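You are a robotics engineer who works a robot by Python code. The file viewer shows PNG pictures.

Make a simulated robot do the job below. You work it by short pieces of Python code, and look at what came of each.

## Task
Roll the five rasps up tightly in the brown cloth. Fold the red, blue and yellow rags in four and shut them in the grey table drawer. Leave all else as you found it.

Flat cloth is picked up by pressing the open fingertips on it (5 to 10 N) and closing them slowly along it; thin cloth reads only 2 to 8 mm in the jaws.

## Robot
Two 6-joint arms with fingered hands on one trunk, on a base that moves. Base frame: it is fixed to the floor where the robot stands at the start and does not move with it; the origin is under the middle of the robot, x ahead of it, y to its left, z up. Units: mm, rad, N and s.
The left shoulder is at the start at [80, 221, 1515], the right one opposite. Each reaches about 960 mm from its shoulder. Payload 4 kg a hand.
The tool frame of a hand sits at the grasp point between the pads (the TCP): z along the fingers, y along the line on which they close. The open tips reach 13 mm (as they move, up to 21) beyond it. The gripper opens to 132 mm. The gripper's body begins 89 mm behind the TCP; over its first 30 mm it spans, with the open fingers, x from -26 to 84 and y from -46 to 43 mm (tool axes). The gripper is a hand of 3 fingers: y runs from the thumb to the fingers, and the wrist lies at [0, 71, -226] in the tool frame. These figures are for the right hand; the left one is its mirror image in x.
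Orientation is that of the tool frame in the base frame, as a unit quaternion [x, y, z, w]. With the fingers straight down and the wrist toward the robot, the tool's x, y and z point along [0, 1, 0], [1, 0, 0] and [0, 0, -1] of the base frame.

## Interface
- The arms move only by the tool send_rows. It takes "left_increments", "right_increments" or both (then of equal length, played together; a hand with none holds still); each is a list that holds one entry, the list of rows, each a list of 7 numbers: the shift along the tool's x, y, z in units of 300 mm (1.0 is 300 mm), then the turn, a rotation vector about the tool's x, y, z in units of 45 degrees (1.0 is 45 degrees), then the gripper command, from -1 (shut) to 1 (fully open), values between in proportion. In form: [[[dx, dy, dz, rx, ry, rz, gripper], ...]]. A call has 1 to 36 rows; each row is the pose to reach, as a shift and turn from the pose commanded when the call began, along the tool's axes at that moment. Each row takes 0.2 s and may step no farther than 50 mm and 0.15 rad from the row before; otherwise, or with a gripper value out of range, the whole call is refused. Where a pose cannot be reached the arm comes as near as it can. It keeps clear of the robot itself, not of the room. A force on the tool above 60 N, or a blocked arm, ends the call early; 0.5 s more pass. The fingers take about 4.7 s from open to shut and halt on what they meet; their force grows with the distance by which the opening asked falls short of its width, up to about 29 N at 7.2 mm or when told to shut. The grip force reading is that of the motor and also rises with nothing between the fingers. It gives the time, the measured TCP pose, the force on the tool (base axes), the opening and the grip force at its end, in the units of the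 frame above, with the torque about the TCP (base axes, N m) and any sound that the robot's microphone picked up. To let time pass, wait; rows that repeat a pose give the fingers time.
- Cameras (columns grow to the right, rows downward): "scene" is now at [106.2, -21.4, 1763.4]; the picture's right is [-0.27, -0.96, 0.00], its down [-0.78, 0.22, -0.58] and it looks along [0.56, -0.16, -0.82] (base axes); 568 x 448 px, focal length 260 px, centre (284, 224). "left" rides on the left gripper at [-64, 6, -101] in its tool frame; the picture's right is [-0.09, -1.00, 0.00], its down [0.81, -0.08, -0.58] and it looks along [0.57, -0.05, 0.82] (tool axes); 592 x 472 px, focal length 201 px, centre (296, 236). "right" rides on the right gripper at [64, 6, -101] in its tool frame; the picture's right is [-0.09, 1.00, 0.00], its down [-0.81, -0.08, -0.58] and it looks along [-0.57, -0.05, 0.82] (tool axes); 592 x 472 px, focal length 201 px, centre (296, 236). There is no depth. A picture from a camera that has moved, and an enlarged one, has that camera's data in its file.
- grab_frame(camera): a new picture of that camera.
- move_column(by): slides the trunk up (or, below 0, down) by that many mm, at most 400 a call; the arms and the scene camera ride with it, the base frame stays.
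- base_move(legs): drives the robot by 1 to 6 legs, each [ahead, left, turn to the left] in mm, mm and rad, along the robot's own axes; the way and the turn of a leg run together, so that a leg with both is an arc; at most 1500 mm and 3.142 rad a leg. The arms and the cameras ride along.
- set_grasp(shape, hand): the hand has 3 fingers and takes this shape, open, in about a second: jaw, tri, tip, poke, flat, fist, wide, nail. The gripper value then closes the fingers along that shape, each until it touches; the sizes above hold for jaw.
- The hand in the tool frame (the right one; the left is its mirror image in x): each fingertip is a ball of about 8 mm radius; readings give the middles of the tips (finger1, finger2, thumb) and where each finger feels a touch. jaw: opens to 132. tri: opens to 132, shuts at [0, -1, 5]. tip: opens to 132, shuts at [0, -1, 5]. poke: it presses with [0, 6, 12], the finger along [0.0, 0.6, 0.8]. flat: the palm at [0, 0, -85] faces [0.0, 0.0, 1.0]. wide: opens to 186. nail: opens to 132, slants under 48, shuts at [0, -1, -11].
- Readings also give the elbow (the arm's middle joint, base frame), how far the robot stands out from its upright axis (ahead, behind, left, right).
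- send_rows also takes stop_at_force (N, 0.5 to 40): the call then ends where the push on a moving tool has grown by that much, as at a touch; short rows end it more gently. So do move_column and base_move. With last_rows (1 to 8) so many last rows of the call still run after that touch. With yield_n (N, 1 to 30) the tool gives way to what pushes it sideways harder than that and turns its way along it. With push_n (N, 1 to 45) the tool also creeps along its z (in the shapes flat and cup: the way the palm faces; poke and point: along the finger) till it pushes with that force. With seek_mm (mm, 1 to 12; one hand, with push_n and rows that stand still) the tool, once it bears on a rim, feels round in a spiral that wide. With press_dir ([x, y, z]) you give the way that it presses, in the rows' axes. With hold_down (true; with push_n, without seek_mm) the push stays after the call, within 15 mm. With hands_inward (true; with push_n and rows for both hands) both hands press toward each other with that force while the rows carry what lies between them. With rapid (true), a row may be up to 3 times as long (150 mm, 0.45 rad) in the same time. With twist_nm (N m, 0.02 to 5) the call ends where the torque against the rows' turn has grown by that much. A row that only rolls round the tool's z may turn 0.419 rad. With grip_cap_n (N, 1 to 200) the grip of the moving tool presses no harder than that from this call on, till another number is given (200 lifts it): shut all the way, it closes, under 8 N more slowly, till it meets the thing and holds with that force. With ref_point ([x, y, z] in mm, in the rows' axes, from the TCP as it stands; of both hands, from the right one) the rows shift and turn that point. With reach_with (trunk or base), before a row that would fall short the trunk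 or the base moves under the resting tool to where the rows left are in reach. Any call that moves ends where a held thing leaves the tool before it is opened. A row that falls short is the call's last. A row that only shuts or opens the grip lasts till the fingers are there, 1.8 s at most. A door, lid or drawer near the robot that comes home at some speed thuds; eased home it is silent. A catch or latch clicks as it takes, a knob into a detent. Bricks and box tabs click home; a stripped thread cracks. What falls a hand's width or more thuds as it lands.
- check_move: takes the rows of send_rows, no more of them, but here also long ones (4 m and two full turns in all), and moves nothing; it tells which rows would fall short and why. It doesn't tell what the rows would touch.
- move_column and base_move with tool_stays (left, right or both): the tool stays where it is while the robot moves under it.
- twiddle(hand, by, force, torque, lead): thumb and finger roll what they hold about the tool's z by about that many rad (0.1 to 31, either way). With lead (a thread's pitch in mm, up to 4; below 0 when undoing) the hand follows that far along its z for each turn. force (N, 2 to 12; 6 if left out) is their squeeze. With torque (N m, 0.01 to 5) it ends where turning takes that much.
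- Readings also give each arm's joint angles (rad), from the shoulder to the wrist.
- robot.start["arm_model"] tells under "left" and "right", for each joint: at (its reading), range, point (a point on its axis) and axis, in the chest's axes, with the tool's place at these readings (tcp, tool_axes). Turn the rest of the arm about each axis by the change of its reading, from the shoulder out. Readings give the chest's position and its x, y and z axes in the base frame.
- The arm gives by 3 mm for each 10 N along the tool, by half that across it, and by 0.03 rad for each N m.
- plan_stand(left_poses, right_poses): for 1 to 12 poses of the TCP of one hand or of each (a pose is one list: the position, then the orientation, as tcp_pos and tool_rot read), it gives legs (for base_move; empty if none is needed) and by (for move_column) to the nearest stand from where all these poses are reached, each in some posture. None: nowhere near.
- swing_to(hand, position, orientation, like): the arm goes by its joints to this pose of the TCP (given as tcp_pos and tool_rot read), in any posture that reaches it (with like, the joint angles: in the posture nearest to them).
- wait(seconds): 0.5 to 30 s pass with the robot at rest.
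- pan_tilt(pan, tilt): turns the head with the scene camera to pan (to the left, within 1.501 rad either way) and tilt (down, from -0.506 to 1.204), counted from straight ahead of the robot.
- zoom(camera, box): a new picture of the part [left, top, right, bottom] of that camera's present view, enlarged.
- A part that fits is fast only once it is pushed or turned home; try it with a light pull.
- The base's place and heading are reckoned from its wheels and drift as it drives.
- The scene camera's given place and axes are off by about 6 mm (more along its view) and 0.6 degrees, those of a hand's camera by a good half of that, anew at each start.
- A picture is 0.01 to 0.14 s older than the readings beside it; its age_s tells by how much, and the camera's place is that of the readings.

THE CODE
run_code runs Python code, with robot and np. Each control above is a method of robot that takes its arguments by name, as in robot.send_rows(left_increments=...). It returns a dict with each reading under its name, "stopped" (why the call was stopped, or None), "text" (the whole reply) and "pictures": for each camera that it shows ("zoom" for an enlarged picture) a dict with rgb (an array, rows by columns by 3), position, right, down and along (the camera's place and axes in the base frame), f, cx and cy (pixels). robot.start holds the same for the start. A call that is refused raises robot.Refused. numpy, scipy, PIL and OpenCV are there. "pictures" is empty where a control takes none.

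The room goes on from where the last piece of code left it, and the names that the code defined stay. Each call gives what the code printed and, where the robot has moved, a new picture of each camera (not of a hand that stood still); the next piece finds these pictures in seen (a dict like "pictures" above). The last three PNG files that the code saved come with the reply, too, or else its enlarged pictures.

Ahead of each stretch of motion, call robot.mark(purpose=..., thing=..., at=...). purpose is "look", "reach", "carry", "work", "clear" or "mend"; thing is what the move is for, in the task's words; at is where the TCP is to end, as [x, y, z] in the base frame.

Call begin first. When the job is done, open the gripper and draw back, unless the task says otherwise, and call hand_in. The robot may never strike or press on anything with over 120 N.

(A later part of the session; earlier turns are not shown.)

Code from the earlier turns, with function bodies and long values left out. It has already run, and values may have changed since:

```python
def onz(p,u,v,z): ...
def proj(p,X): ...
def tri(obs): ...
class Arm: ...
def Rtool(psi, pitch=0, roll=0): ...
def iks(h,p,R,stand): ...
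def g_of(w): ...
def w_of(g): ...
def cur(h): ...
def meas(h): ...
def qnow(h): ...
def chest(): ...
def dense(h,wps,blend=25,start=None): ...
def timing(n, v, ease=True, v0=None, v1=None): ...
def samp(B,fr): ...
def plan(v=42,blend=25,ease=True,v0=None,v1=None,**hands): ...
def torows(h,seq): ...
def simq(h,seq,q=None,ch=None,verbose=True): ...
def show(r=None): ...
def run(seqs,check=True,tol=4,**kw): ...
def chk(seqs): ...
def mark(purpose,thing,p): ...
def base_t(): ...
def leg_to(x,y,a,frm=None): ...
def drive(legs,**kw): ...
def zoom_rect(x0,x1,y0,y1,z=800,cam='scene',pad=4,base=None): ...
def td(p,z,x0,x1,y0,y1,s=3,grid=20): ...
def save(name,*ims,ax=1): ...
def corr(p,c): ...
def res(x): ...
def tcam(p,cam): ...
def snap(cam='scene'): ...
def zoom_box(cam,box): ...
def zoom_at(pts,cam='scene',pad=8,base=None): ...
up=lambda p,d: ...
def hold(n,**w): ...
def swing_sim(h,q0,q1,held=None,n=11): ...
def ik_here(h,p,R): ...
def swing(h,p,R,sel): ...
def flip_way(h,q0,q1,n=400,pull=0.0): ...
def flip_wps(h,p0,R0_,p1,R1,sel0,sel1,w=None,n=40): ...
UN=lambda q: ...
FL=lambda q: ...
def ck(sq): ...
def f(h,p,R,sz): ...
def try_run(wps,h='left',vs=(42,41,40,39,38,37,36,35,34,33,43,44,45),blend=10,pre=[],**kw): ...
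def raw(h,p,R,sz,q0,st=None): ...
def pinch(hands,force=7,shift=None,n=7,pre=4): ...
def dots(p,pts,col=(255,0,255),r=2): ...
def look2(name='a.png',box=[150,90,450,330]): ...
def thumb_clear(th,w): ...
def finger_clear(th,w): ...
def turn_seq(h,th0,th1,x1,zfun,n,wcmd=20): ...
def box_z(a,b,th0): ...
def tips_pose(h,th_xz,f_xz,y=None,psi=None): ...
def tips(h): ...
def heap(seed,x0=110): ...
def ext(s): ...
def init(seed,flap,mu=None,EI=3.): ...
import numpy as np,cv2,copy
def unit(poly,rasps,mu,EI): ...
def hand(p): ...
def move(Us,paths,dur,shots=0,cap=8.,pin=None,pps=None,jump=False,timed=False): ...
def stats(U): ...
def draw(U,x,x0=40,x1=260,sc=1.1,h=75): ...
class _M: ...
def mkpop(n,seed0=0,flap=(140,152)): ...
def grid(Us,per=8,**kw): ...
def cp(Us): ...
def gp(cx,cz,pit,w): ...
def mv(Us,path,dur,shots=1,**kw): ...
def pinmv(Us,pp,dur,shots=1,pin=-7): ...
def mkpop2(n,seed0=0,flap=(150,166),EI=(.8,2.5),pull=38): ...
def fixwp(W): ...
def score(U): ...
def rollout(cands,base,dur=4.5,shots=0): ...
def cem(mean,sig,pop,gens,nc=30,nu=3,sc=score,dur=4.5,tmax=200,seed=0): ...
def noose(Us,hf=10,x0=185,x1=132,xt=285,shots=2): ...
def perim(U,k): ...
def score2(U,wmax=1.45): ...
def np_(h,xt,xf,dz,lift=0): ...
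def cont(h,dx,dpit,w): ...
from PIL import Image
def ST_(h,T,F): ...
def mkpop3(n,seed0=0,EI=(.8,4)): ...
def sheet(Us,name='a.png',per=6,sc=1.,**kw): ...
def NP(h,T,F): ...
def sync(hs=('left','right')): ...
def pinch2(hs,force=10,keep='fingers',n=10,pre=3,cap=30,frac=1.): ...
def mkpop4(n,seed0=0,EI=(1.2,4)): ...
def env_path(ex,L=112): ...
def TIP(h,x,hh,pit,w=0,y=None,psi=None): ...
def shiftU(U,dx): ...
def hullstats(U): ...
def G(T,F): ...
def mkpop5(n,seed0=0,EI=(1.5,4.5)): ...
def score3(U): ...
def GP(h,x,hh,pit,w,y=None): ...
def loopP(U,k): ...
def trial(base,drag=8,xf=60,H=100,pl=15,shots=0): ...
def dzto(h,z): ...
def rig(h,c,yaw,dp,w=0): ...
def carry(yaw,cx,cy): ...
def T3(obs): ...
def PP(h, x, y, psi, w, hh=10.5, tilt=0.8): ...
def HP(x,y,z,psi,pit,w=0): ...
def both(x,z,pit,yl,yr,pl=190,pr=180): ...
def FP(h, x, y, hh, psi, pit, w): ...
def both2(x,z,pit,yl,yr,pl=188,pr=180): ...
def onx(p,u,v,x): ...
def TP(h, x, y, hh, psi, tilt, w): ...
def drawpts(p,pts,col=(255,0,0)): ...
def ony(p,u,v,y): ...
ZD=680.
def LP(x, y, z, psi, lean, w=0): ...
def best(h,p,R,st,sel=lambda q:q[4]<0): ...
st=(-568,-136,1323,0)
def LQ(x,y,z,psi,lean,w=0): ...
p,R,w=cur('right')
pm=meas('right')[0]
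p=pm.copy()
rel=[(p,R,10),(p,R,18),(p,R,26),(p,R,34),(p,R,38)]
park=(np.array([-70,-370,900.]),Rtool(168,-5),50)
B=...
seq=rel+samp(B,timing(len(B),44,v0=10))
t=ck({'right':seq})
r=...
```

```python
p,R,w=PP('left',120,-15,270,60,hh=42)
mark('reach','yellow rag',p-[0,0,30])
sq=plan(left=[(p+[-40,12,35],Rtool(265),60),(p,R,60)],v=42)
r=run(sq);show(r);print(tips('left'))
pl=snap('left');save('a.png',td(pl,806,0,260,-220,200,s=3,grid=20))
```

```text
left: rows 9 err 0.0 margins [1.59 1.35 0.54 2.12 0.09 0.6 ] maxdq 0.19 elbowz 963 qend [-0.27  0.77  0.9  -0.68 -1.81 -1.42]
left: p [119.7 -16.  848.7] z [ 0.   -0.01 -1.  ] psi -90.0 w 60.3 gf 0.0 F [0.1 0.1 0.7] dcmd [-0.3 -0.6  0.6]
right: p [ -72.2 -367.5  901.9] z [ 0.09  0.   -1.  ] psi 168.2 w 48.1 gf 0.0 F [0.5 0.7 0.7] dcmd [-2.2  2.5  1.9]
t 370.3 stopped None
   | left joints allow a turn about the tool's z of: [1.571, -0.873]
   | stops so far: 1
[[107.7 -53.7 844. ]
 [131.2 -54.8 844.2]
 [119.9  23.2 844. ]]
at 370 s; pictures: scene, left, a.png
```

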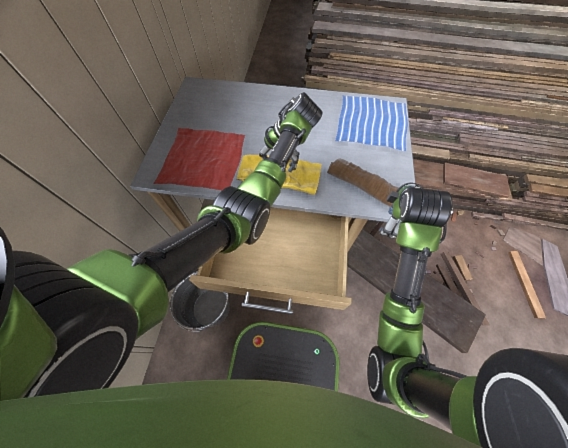

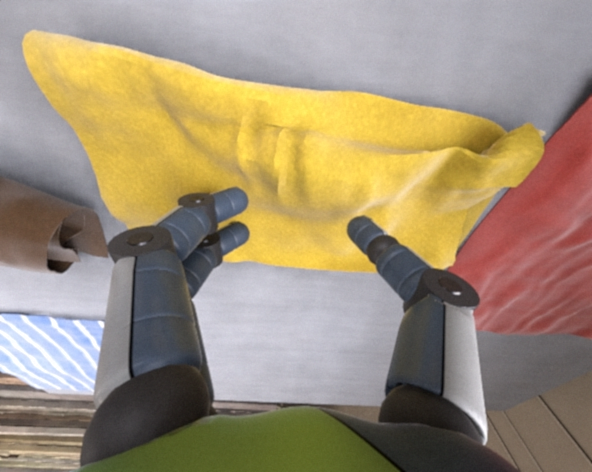

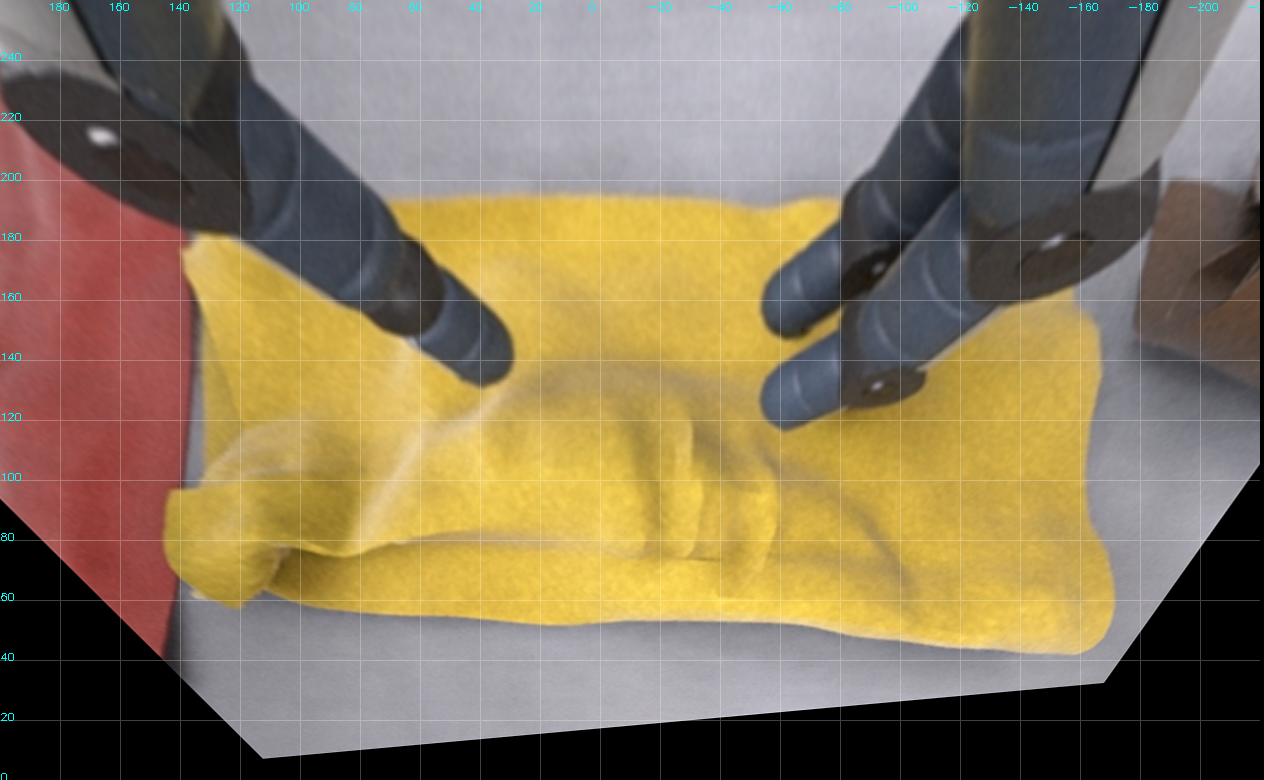

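```python
p,R,w=PP('left',121,-14,270,60,hh=11.5)
mark('work','yellow rag',p)
r=run(plan(left=[(p,R,w)],v=14,v0=8,v1=4));show(r)
r=pinch2(['left'],force=10,keep='mid',n=12,pre=3);print(tips('left'))
pl=snap('left');save('a.png',zoom_box('left',[120,60,480,320])['rgb'],zoom_box('right',[190,280,330,390])['rgb'])
```

```text
left: rows 5 err 0.0 margins [1.6  1.39 0.77 2.19 0.2  1.59] maxdq 0.05 elbowz 1079 qend [-0.27  0.77  0.8  -0.67 -1.74 -1.37]
left: p [121.2 -15.1 818.3] z [ 0.   -0.01 -1.  ] psi -90.1 w 60.3 gf 0.1 F [ 0.2 -0.3  0.6] dcmd [ 0.2 -0.6  0.7]
right: p [ -72.  -367.4  901.9] z [ 0.09  0.   -1.  ] psi 168.2 w 48.1 gf 0.1 F [0.5 0.6 0.7] dcmd [-2.   2.6  1.9]
t 371.8 stopped None
   | left joints allow a turn about the tool's z of: [1.571, -0.524]
   | stops so far: 1
left: p [121.8 -15.6 812.7] z [ 0.01 -0.01 -1.  ] psi -90.1 w 10.1 gf 28.9 F [ 0.4 -0.4 10.2] dcmd [ 0.1 -0.   3.1]
right: p [ -72.3 -367.3  902.1] z [ 0.09  0.   -1.  ] psi 168.2 w 48.1 gf 0.0 F [1.  0.5 0.1] dcmd [-2.3  2.7  2.1]
t 378.7 stopped None
   | left_mean force: [-0.04, -0.46, 9.18]
   | right_mean force: [0.65, 0.51, 0.27]
   | left joints allow a turn about the tool's z of: [1.571, -0.349]
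   | stops so far: 1
[[110.3 -22.3 810.7]
 [133.3 -24.2 810.9]
 [121.9  -9.3 812.7]]
at 379 s; pictures: scene, left, a.png
```

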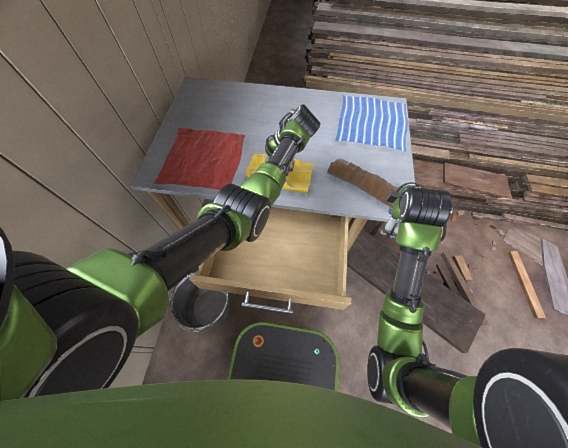

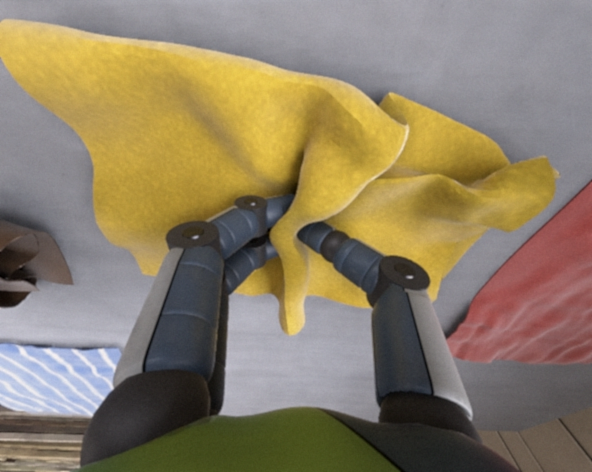

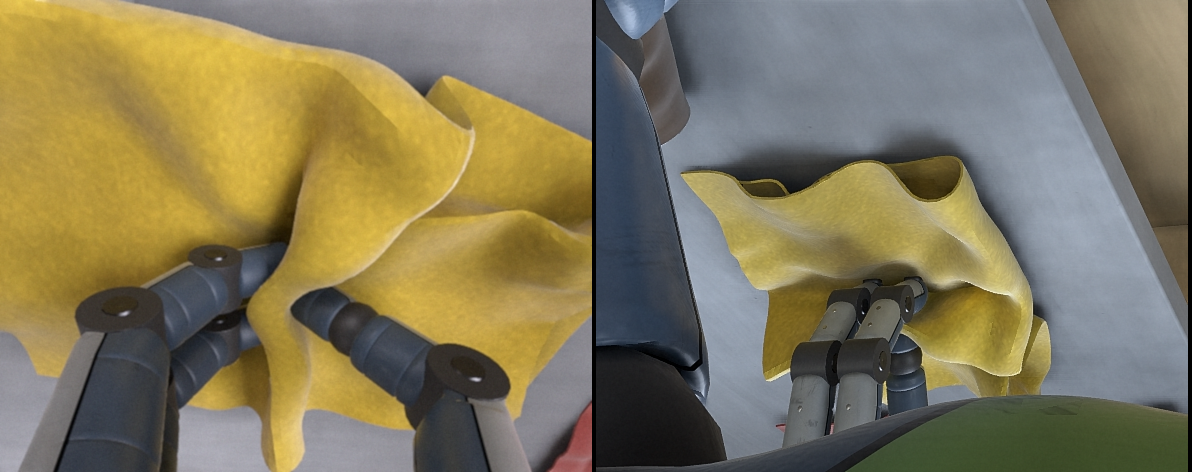

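```python
p,R,w=cur('left')
mark('work','yellow rag',[112,-15,958])
sq=plan(left=[([121.5,-15.5,830],Rtool(270),0),([121,-15,900],Rtool(270),0),([112,-15,958],Rtool(262,-2),0)],v=22,v0=5)
r=run(sq);show(r)
ps=snap('scene')
save('a.png',zoom_box('left',[130,80,470,360])['rgb'],zoom_at([[40,-100,800],[200,80,800],[40,80,980],[200,-100,980]],'right')['rgb'],zoom_at([[40,-100,800],[200,80,800],[40,80,980],[200,-100,980]],base=ps)['rgb'])
```

```text
left: rows 10 err 0.1 margins [1.58 1.39 0.74 2.09 0.04 1.26] maxdq 0.09 elbowz 1073 qend [-0.29  0.74  1.27 -0.77 -1.96 -1.74]
left: p [112.3 -14.  956.5] z [ 0.02 -0.   -1.  ] psi -97.9 w 8.6 gf 28.8 F [ 0.4 -0.3 -0.1] dcmd [ 0.3  1.  -1.5]
right: p [ -72.  -367.1  901.9] z [ 0.09  0.   -1.  ] psi 168.2 w 48.1 gf 0.0 F [1.  0.2 0.4] dcmd [-2.   2.9  1.9]
t 381.2 stopped None
   | left joints allow a turn about the tool's z of: [1.396, 0.0]
   | stops so far: 1
at 382 s; pictures: scene, left, a.png
```

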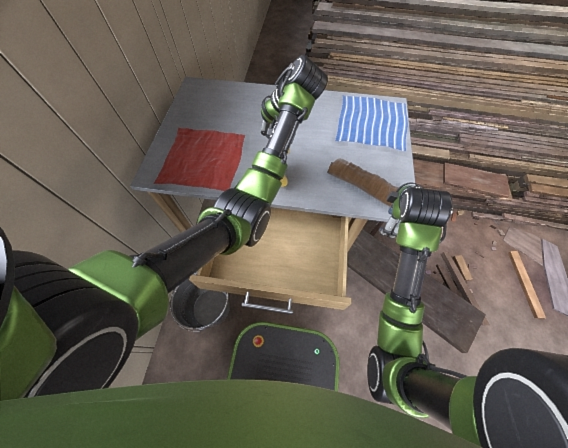

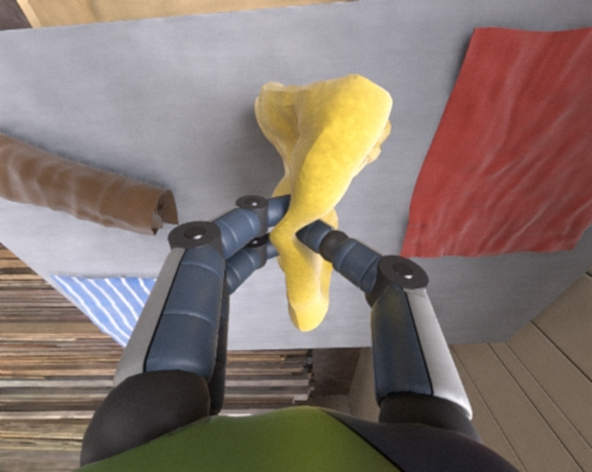

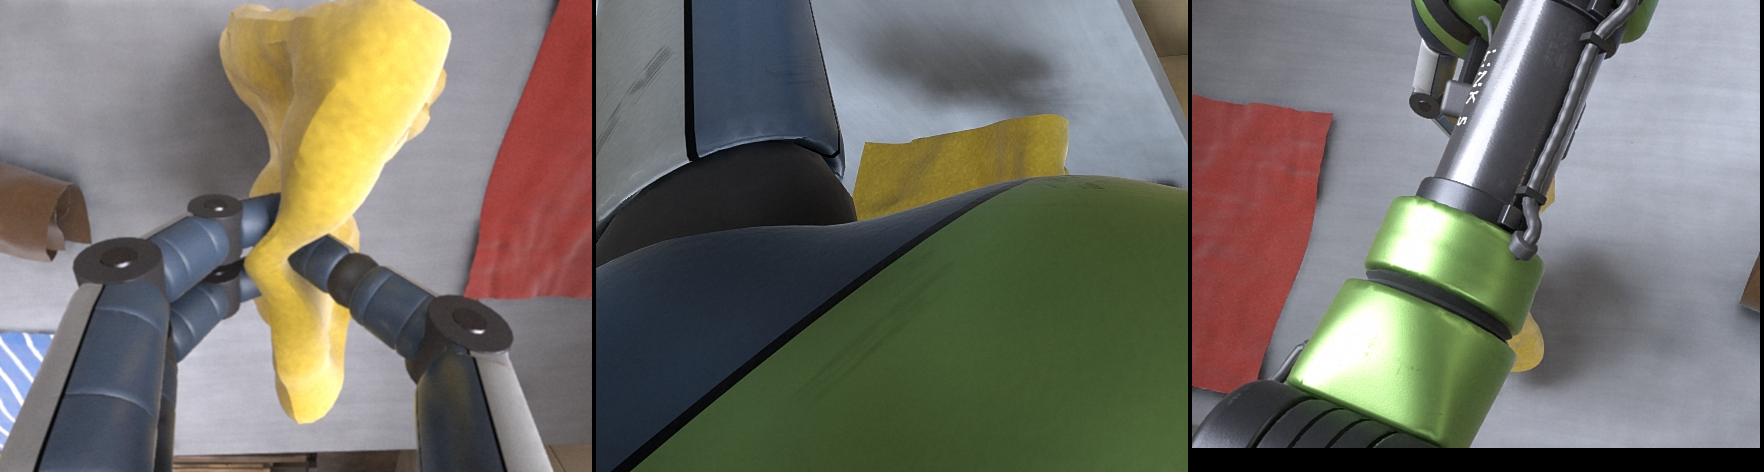

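```python
zr=zoom_at([[40,-100,800],[200,80,800],[40,80,980],[200,-100,980]],'right');pl=snap('left')
for y in(-35,-25,-15):print(y,np.round(ony(zr,268,143,y)),np.round(ony(zr,465,117,y)))
print(tri([(zr,465,117),(pl,262,88)]))
print('ridge far end',onz(pl,305,330,965),'near',onz(pl,370,80,965))
p0=cur('left')[0]
def path_slot(h,y,psi0,psi1,x0=-32,hang=130,mid=None):
    zt=ZD+hang
    return [([-20,y*.75,958],Rtool(psi0+ (25 if h=='left' else -25),-4),0),([-58,y,935],Rtool(psi0,-8),0),([-55,y,860],Rtool(psi0,-10),0),([x0-6,y,zt+14],Rtool(psi1,-12),0)]
sq=plan(left=path_slot('left',-192,182,180,hang=135),v=38)
print(ck(sq));simq('left',sq['left'])
```

```text
-35 [199. -35. 835.] [ 53. -35. 825.]
-25 [206. -25. 831.] [ 57. -25. 820.]
-15 [214. -15. 827.] [ 60. -15. 816.]
(array([ 47.28, -42.86, 828.72]), [np.float64(2.211750716088863), np.float64(2.2117507160888645)])
ridge far end [212.46 -10.6  965.  ] near [ 44.76  15.26 965.  ]
every row is in reach
  left: rows 18 err 0.0 margins [1.16 1.31 0.62 2.09 0.05 0.45] maxdq 0.10 elbowz 959 qend [-0.69  0.16  1.74 -0.57 -1.19 -2.44]
at 382 s; pictures: scene, 638_zoom.png
```

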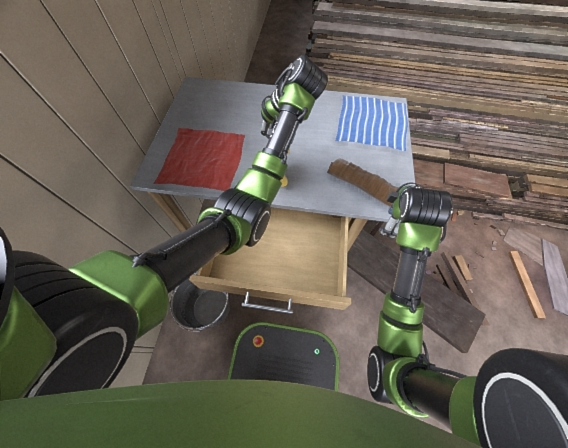

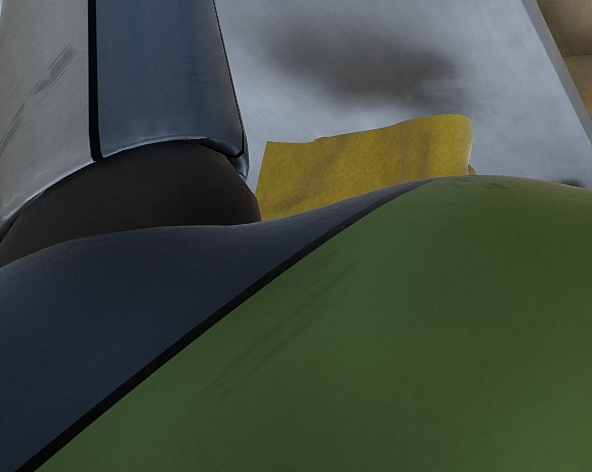

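```python
e=[-40,-178,822]
mark('carry','yellow rag',e)
sq=plan(left=[([-15,-125,958],Rtool(207,-4),0),([-62,-165,935],Rtool(184,-8),0),([-58,-170,865],Rtool(181,-10),0),(e,Rtool(180,-12),0)],v=34)
t=ck(sq);print(t)
if 'every row' in t:
    r=run(sq);show(r)
ps=snap('scene')
save('a.png',zoom_box('left',[130,60,470,360])['rgb'],zoom_at([[-120,-280,680],[0,-100,680],[-120,-100,840],[0,-280,840]],'right')['rgb'],zoom_at([[-120,-280,680],[0,-100,680],[-120,-100,840],[0,-280,840]],base=ps)['rgb'])
```

```text
every row is in reach
  left: rows 19 err 0.0 margins [1.19 1.28 0.56 2.09 0.05 0.43] maxdq 0.11 elbowz 956 qend [-0.67  0.13  1.76 -0.56 -1.17 -2.45]
left: p [ -40.7 -177.2  822.9] z [ 0.2  -0.   -0.98] psi 179.9 w 8.5 gf 28.9 F [-0.4  0.5  0.5] dcmd [-0.7  0.8  0.9]
right: p [ -72.1 -367.2  901.8] z [ 0.09  0.   -1.  ] psi 168.2 w 48.1 gf 0.0 F [1.  0.6 0.2] dcmd [-2.1  2.8  1.8]
t 387.4 stopped None
   | left joints allow a turn about the tool's z of: [0.349, -1.396]
   | stops so far: 1
at 388 s; pictures: scene, left, a.png
```

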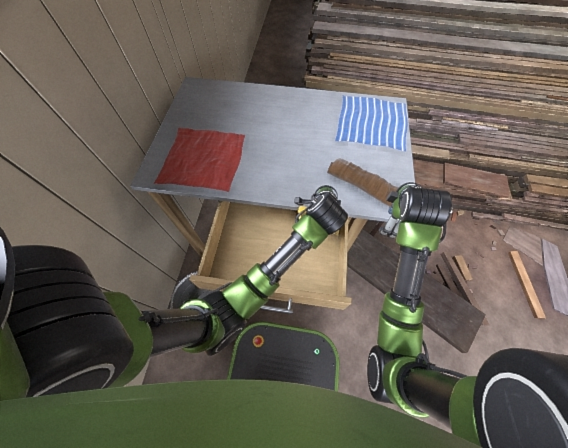

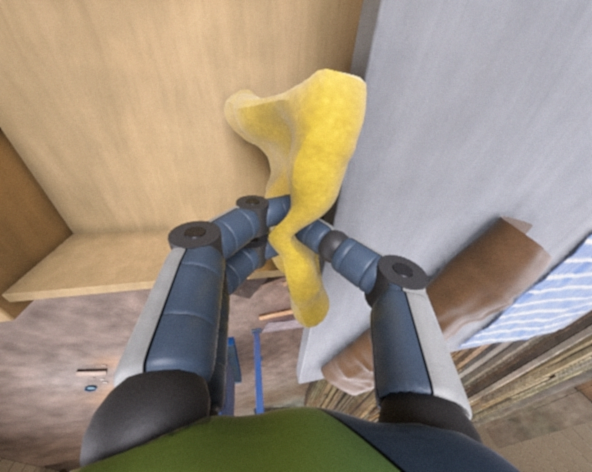

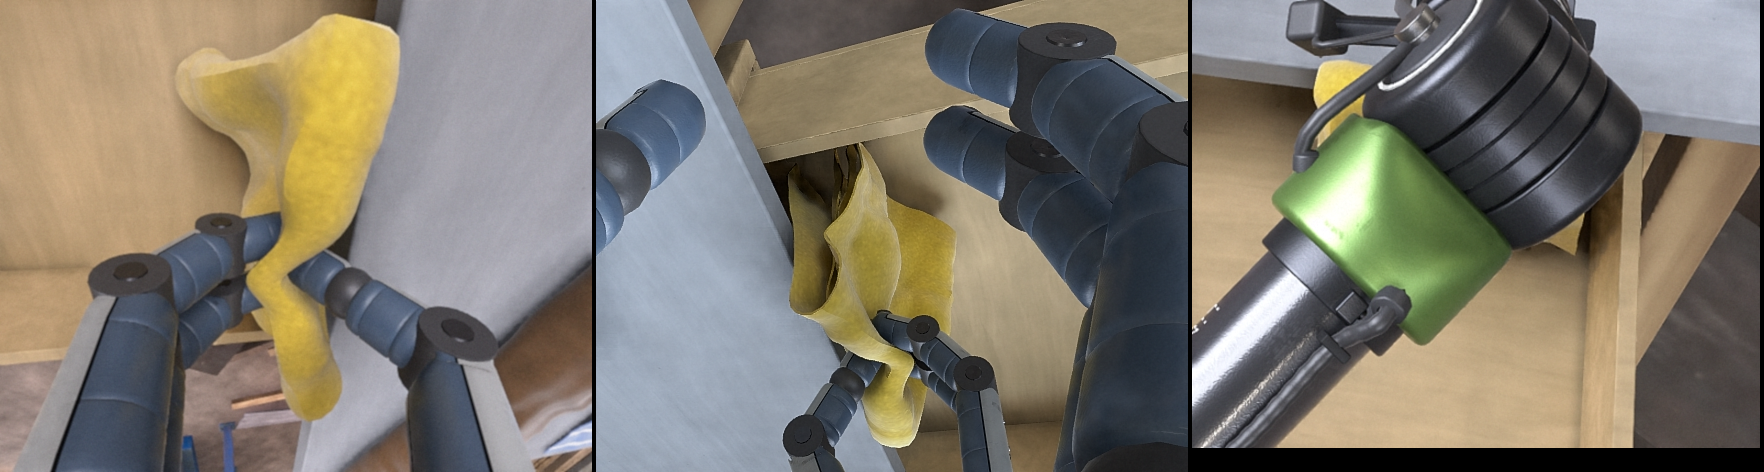

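```python
za=zoom_box('left',[130,60,470,360]);zr=zoom_at([[-120,-280,680],[0,-100,680],[-120,-100,840],[0,-280,840]],'right');zs=zoom_at([[-120,-280,680],[0,-100,680],[-120,-100,840],[0,-280,840]],base=ps)
print('loop corner',tri([(za,178,80),(zr,357,232)]), onz(za,178,80,695),onz(za,215,50,695))
print('free corner',tri([(zs,385,252),(zr,264,145)]),onz(zs,385,252,695))
print('far half',onz(zr,195,170,695),onz(zr,198,300,695),onz(za,262,330,695))
print('wall floor line',onz(zs,392,300,680),onz(za,100,272,680),onz(za,10,270,680))
```

```text
loop corner (array([ -84.65, -131.15,  695.32]), [np.float64(0.6057703918930568), np.float64(0.6057703918930532)]) [ -85.28 -131.11  695.  ] [ -63.6  -114.94  695.  ]
free corner (array([ -53.11, -252.18,  733.64]), [np.float64(7.45649101753162), np.float64(7.4564910175315875)]) [ -42.05 -259.97  695.  ]
far half [  12.91 -212.82  695.  ] [ 54.59 -82.62 695.  ] [ -27.86 -340.8   695.  ]
wall floor line [ -63.48 -267.92  680.  ] [-163.11 -273.74  680.  ] [-225.17 -268.8   680.  ]
at 388 s; pictures: 650_zoom.png, 652_zoom.png, 653_zoom.png
```

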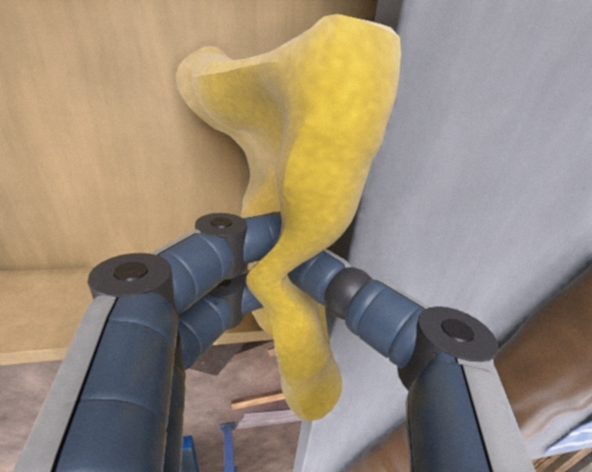

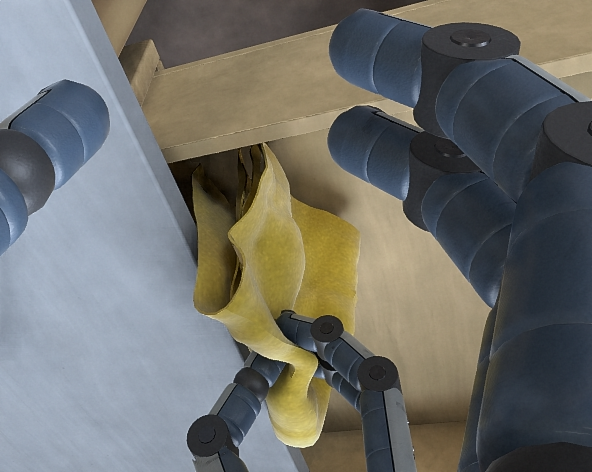

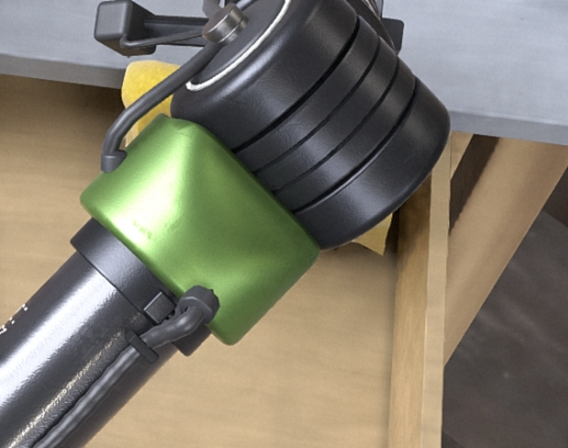

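```python
mark('carry','yellow rag',[-174,-182,704])
sq=plan(left=[([-46,-181,806],Rtool(180,-16),0),([-62,-182,800],Rtool(180,-22),0),([-108,-182,790],Rtool(180,-30),0)],v=16,blend=8,v0=8,v1=8)
r=run(sq);show(r)
ps=snap('scene')
def look3(x0=-200,y0=-280,y1=-100,z1=840,box=[130,60,470,360]):
    P=[[x0,y0,680],[0,y1,680],[x0,y1,z1],[0,y0,z1]]
    a,b,c=zoom_box('left',box),zoom_at(P,'right'),zoom_at(P)
    save('a.png',a['rgb'],b['rgb'],c['rgb']);return a,b,c
za,zr,zs=look3(-140)
```

```text
left: rows 9 err 0.0 margins [0.95 1.03 0.75 1.8  0.87 0.58] maxdq 0.08 elbowz 947 qend [-0.91 -0.12  1.81 -1.07 -1.01 -1.96]
left: p [-109.1 -181.   791.5] z [ 0.49 -0.01 -0.87] psi -179.7 w 8.3 gf 28.9 F [-0.9  0.7  1.3] dcmd [-1.1  1.   1.5]
right: p [ -72.1 -367.   901.9] z [ 0.09  0.   -1.  ] psi 168.2 w 48.1 gf 0.1 F [1.  0.5 0.3] dcmd [-2.1  3.   1.9]
t 390.2 stopped None
   | left joints allow a turn about the tool's z of: [0.698, -1.571]
   | stops so far: 1
at 390 s; pictures: scene, left, a.png
```

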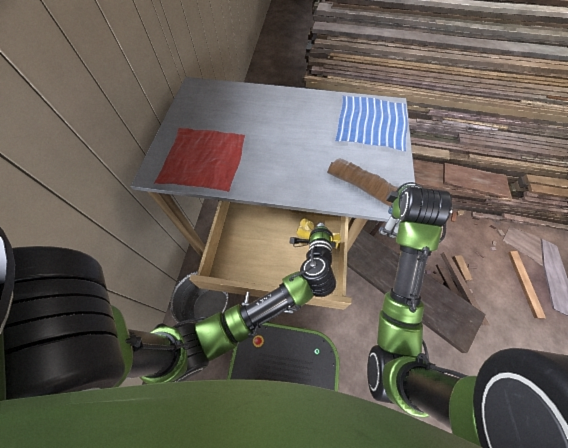

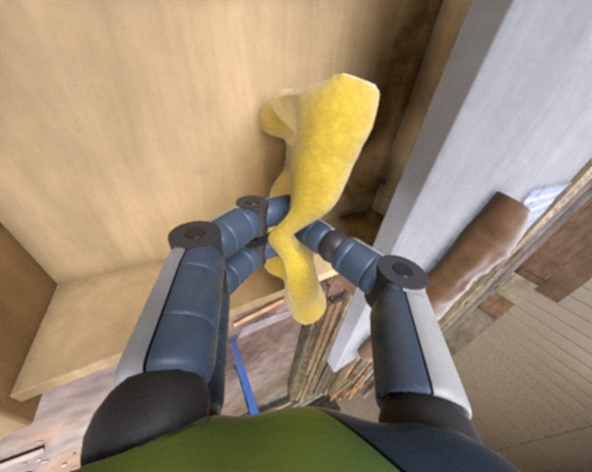

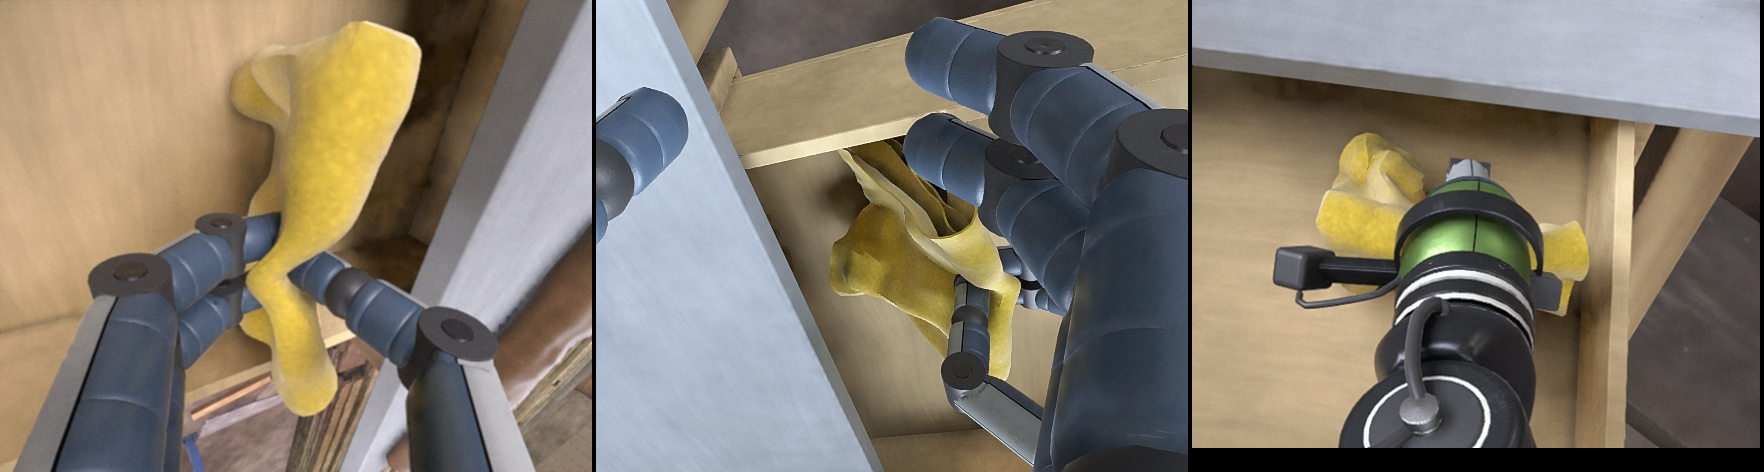

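```python
print('loop',[np.round(onz(za,232,92,z)) for z in(682,690)],np.round(onz(za,262,50,682)),np.round(onz(zs,150,290,682)))
print('free',np.round(onz(zs,376,316,682)),np.round(onz(za,245,335,682)),tri([(zs,376,316),(za,245,335)]))
print('far loop',tri([(zs,170,135),(zr,240,280)]),'far free',np.round(onz(zr,245,152,690)))
save('b.png',zoom_at([[-130,-280,680],[-40,-100,680]],'left',pad=20)['rgb'],zoom_at([[-130,-280,680],[-40,-100,680],[-130,-260,800]],'right',pad=10)['rgb'])
```

```text
loop [array([ -89., -138.,  682.]), array([ -92., -137.,  690.])] [ -71. -118.  682.] [ -93. -129.  682.]
free [ -89. -262.  682.] [ -78. -337.  682.] (array([-115.54, -251.01,  755.32]), [np.float64(4.712853975269196), np.float64(4.712853975269282)])
far loop (array([  -9.9 , -127.89,  720.29]), [np.float64(1.0681145634464875), np.float64(1.0681145634466245)]) far free [ -37. -218.  690.]
at 390 s; pictures: b.png
```

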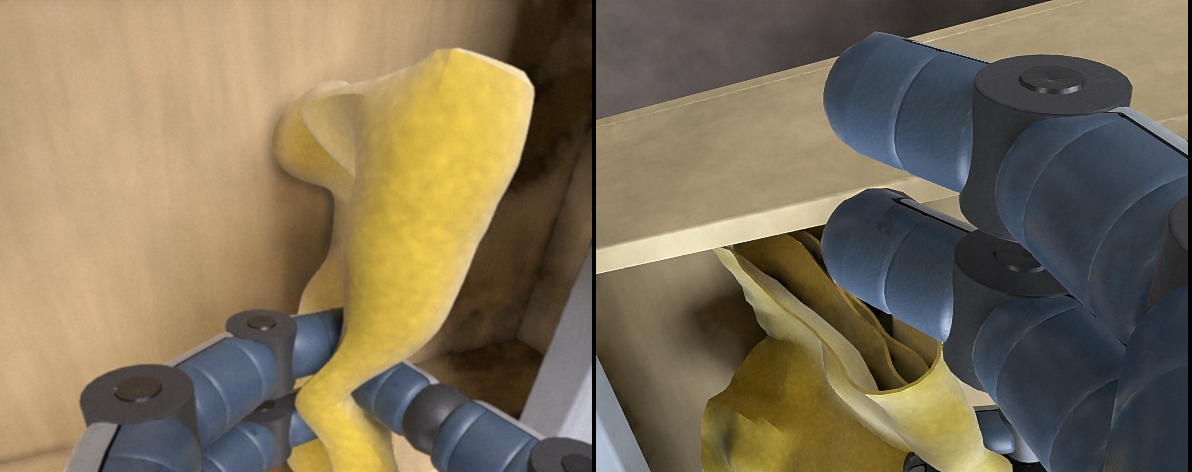

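```python
mark('carry','yellow rag',[-188,-184,704])
sq=plan(left=[([-152,-182,772],Rtool(180,-32),0),([-182,-183,738],Rtool(180,-29),0),([-188,-184,705],Rtool(180,-25),0)],v=16,blend=12,v0=8,v1=5)
t=ck(sq);print(t)
if 'every row' in t:
    r=run(sq);show(r)
za,zr,zs=look3(-240,z1=760,box=[150,40,490,340])
```

```text
every row is in reach
  left: rows 11 err 0.0 margins [0.77 0.94 0.75 1.68 0.89 1.06] maxdq 0.05 elbowz 947 qend [-1.09 -0.19  1.67 -1.12 -1.09 -1.7 ]
left: p [-189.1 -183.4  706.5] z [ 0.42 -0.   -0.91] psi -179.8 w 8.3 gf 28.6 F [-1.   0.9  1.6] dcmd [-1.1  0.6  1.5]
right: p [ -72.1 -367.   901.9] z [ 0.09  0.   -1.  ] psi 168.2 w 48.1 gf 0.0 F [1.2 0.5 0.2] dcmd [-2.1  3.   1.9]
t 393.0 stopped None
   | left joints allow a turn about the tool's z of: [0.873, -1.745]
   | stops so far: 1
at 393 s; pictures: scene, left, a.png
```

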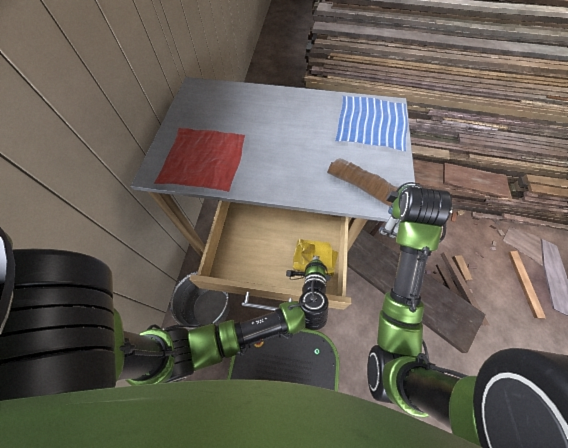

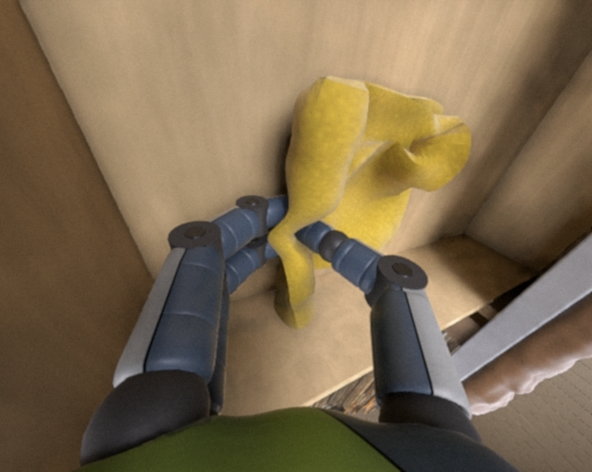

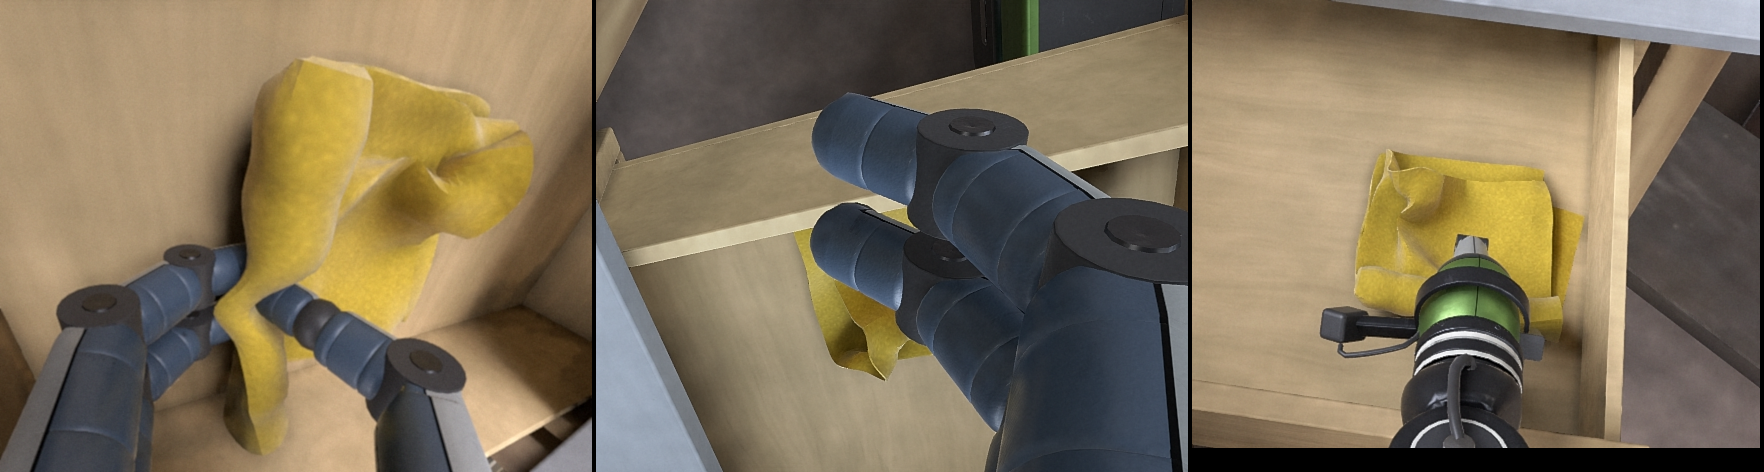

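```python
z=zoom_at([[-230,-280,690],[-30,-90,690],[-230,-90,690],[-30,-280,690]])
save('a.png',td(z,688,-240,-20,-290,-80,s=4,grid=20))
save('b.png',zoom_box('left',[300,60,480,210])['rgb'],zoom_box('left',[230,190,430,340])['rgb'])
```

```text
at 393 s; pictures: a.png, b.png
```

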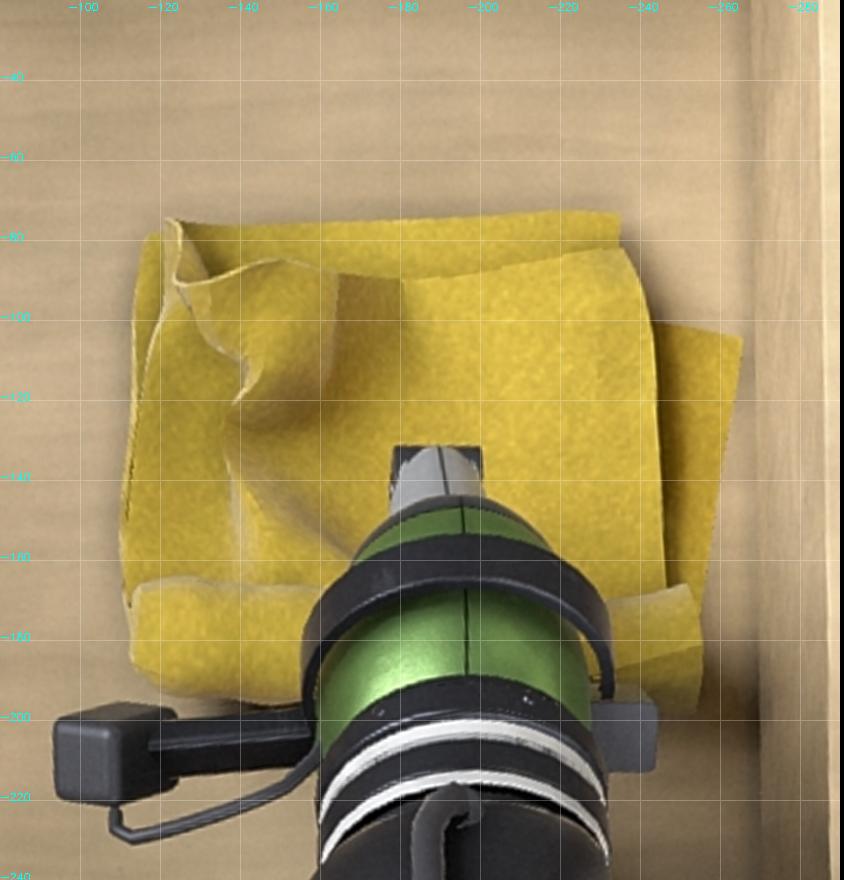

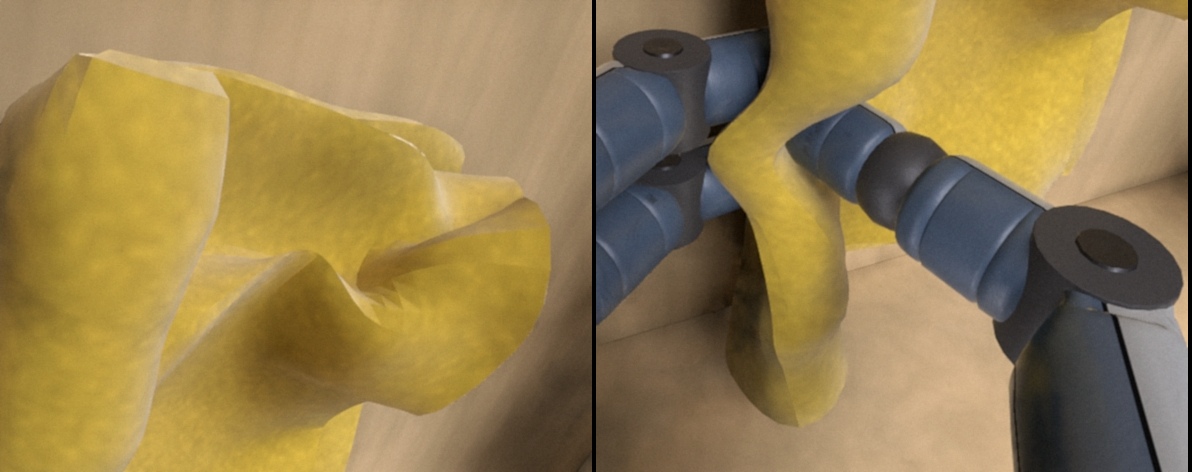

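```python
p,R,w=cur('left')
e=np.array([-120,-40,890.])
mark('clear','yellow rag',e)
rel=[(p,R,8),(p+[0,0,-1],R,14),(p+[0,0,0],R,20),(p+[1,0,1],R,26),(p+[2,0,3],R,32),(p+[2,0,5],R,36)]
B=dense('left',[(p+[-2,0,45],Rtool(180,-18),40),(p+[10,25,125],Rtool(186,-10),50),(e,Rtool(195,-4),70)],14,start=rel[-1])
seq=rel+samp(B,timing(len(B),38,v0=10))
t=ck({'left':seq});print(t)
if 'every row' in t:
    r=run({'left':seq});show(r)
ps=snap('scene')
z=zoom_at([[-230,-280,690],[-30,-90,690],[-230,-90,690],[-30,-280,690]])
save('a.png',td(z,688,-240,-20,-290,-80,s=4,grid=20))
P=[[-230,-280,680],[-50,-100,680],[-230,-100,730],[-50,-280,730]]
za,zr=zoom_at(P,'left'),zoom_at(P,'right');save('b.png',za['rgb'],zr['rgb'])
```

```text
every row is in reach
  left: rows 16 err 0.1 margins [0.78 0.96 0.33 1.74 0.46 0.45] maxdq 0.13 elbowz 947 qend [-0.47 -0.06  2.23 -0.46 -1.55 -2.56]
left: p [-120.   -38.8  890.2] z [ 0.06 -0.01 -1.  ] psi -165.1 w 69.7 gf 0.1 F [-0.2 -0.   0.2] dcmd [0.  1.2 0.2]
right: p [ -72.1 -366.9  901.9] z [ 0.09  0.   -1.  ] psi 168.2 w 48.1 gf 0.0 F [1.  0.2 0.2] dcmd [-2.1  3.1  1.9]
t 397.5 stopped None
   | left joints allow a turn about the tool's z of: [0.349, -0.873]
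   | stops so far: 1
at 398 s; pictures: scene, left, a.png, b.png
```

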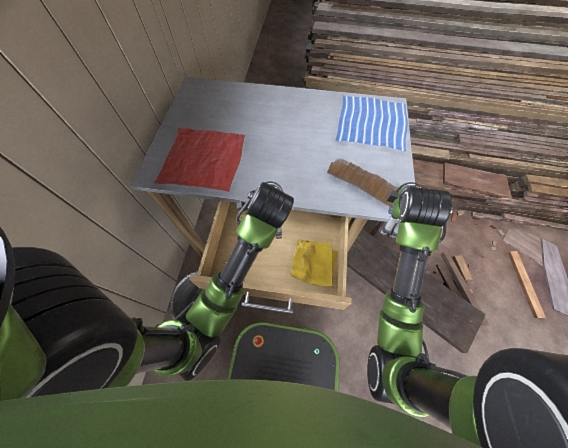

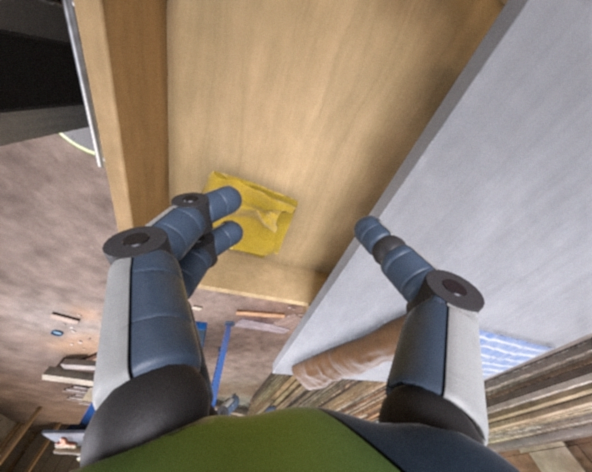

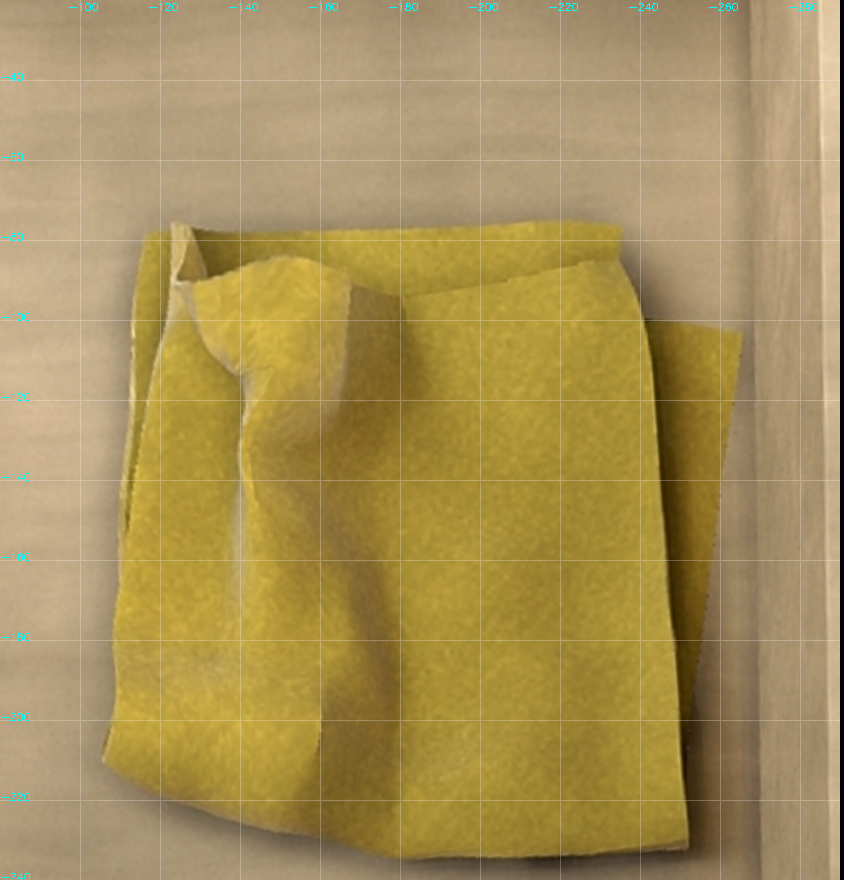

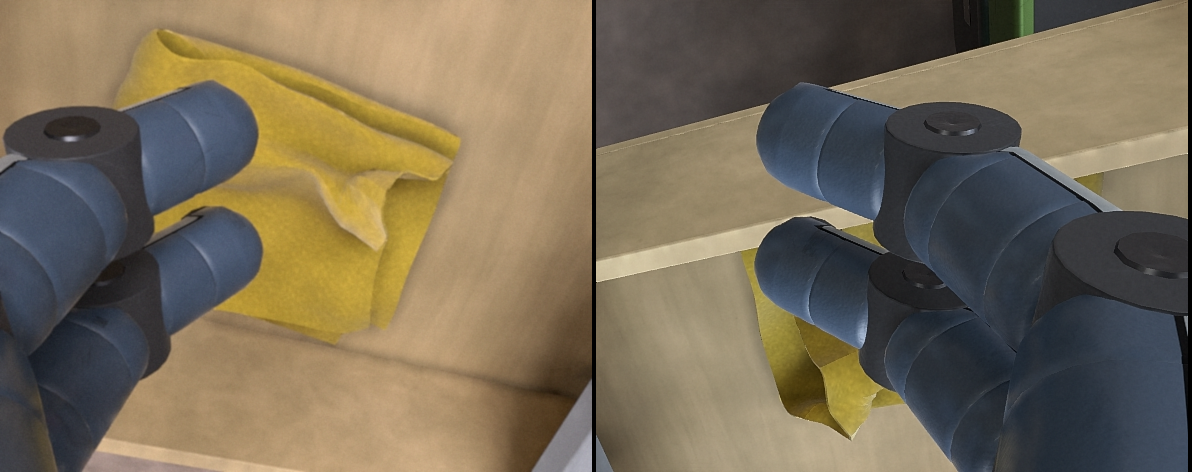

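```python
print('peak',tri([(za,380,248),(zr,255,438)]))
print('corner',tri([(za,448,175),(zr,196,412)]))
print('fold',tri([(za,158,30),(z,*proj(z,[-211,-106,688]))]))
print('peak2',tri([(za,380,248),(z,*proj(z,[-89,-166,688]))]))
print('ridge',tri([(za,318,172),(z,*proj(z,[-130,-140,688]))]))
print('free bottom',tri([(za,335,343),(z,*proj(z,[-103,-265,688]))]),'top',tri([(za,388,327),(z,*proj(z,[-77,-235,688]))]))
save('a.png',np.array(Image.fromarray(zoom_box('left',[235,190,305,250])['rgb'])),zoom_at([[-130,-190,700],[-70,-110,740],[-130,-110,700],[-70,-190,740]],'right')['rgb'],zoom_at([[-130,-190,700],[-70,-110,740],[-130,-110,700],[-70,-190,740]])['rgb'])
```

```text
peak (array([-104.92, -145.72,  745.81]), [np.float64(1.4160906739121109), np.float64(1.4160906739121049)])
corner (array([ -79.72, -126.15,  704.84]), [np.float64(0.9406774389369912), np.float64(0.9406774389370381)])
fold (array([-210.86, -106.89,  690.33]), [np.float64(1.1623039129469561), np.float64(1.1623039129470545)])
peak2 (array([ -99.55, -165.3 ,  716.18]), [np.float64(1.6318613178691992), np.float64(1.6318613178691754)])
ridge (array([-135.56, -140.61,  706.82]), [np.float64(1.8360876133344617), np.float64(1.8360876133345054)])
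free bottom (array([ -96.54, -267.42,  675.21]), [np.float64(1.095963983225566), np.float64(1.095963983225489)]) top (array([ -74.63, -235.66,  687.05]), [np.float64(1.8433087915547703), np.float64(1.8433087915547275)])
at 398 s; pictures: a.png
```

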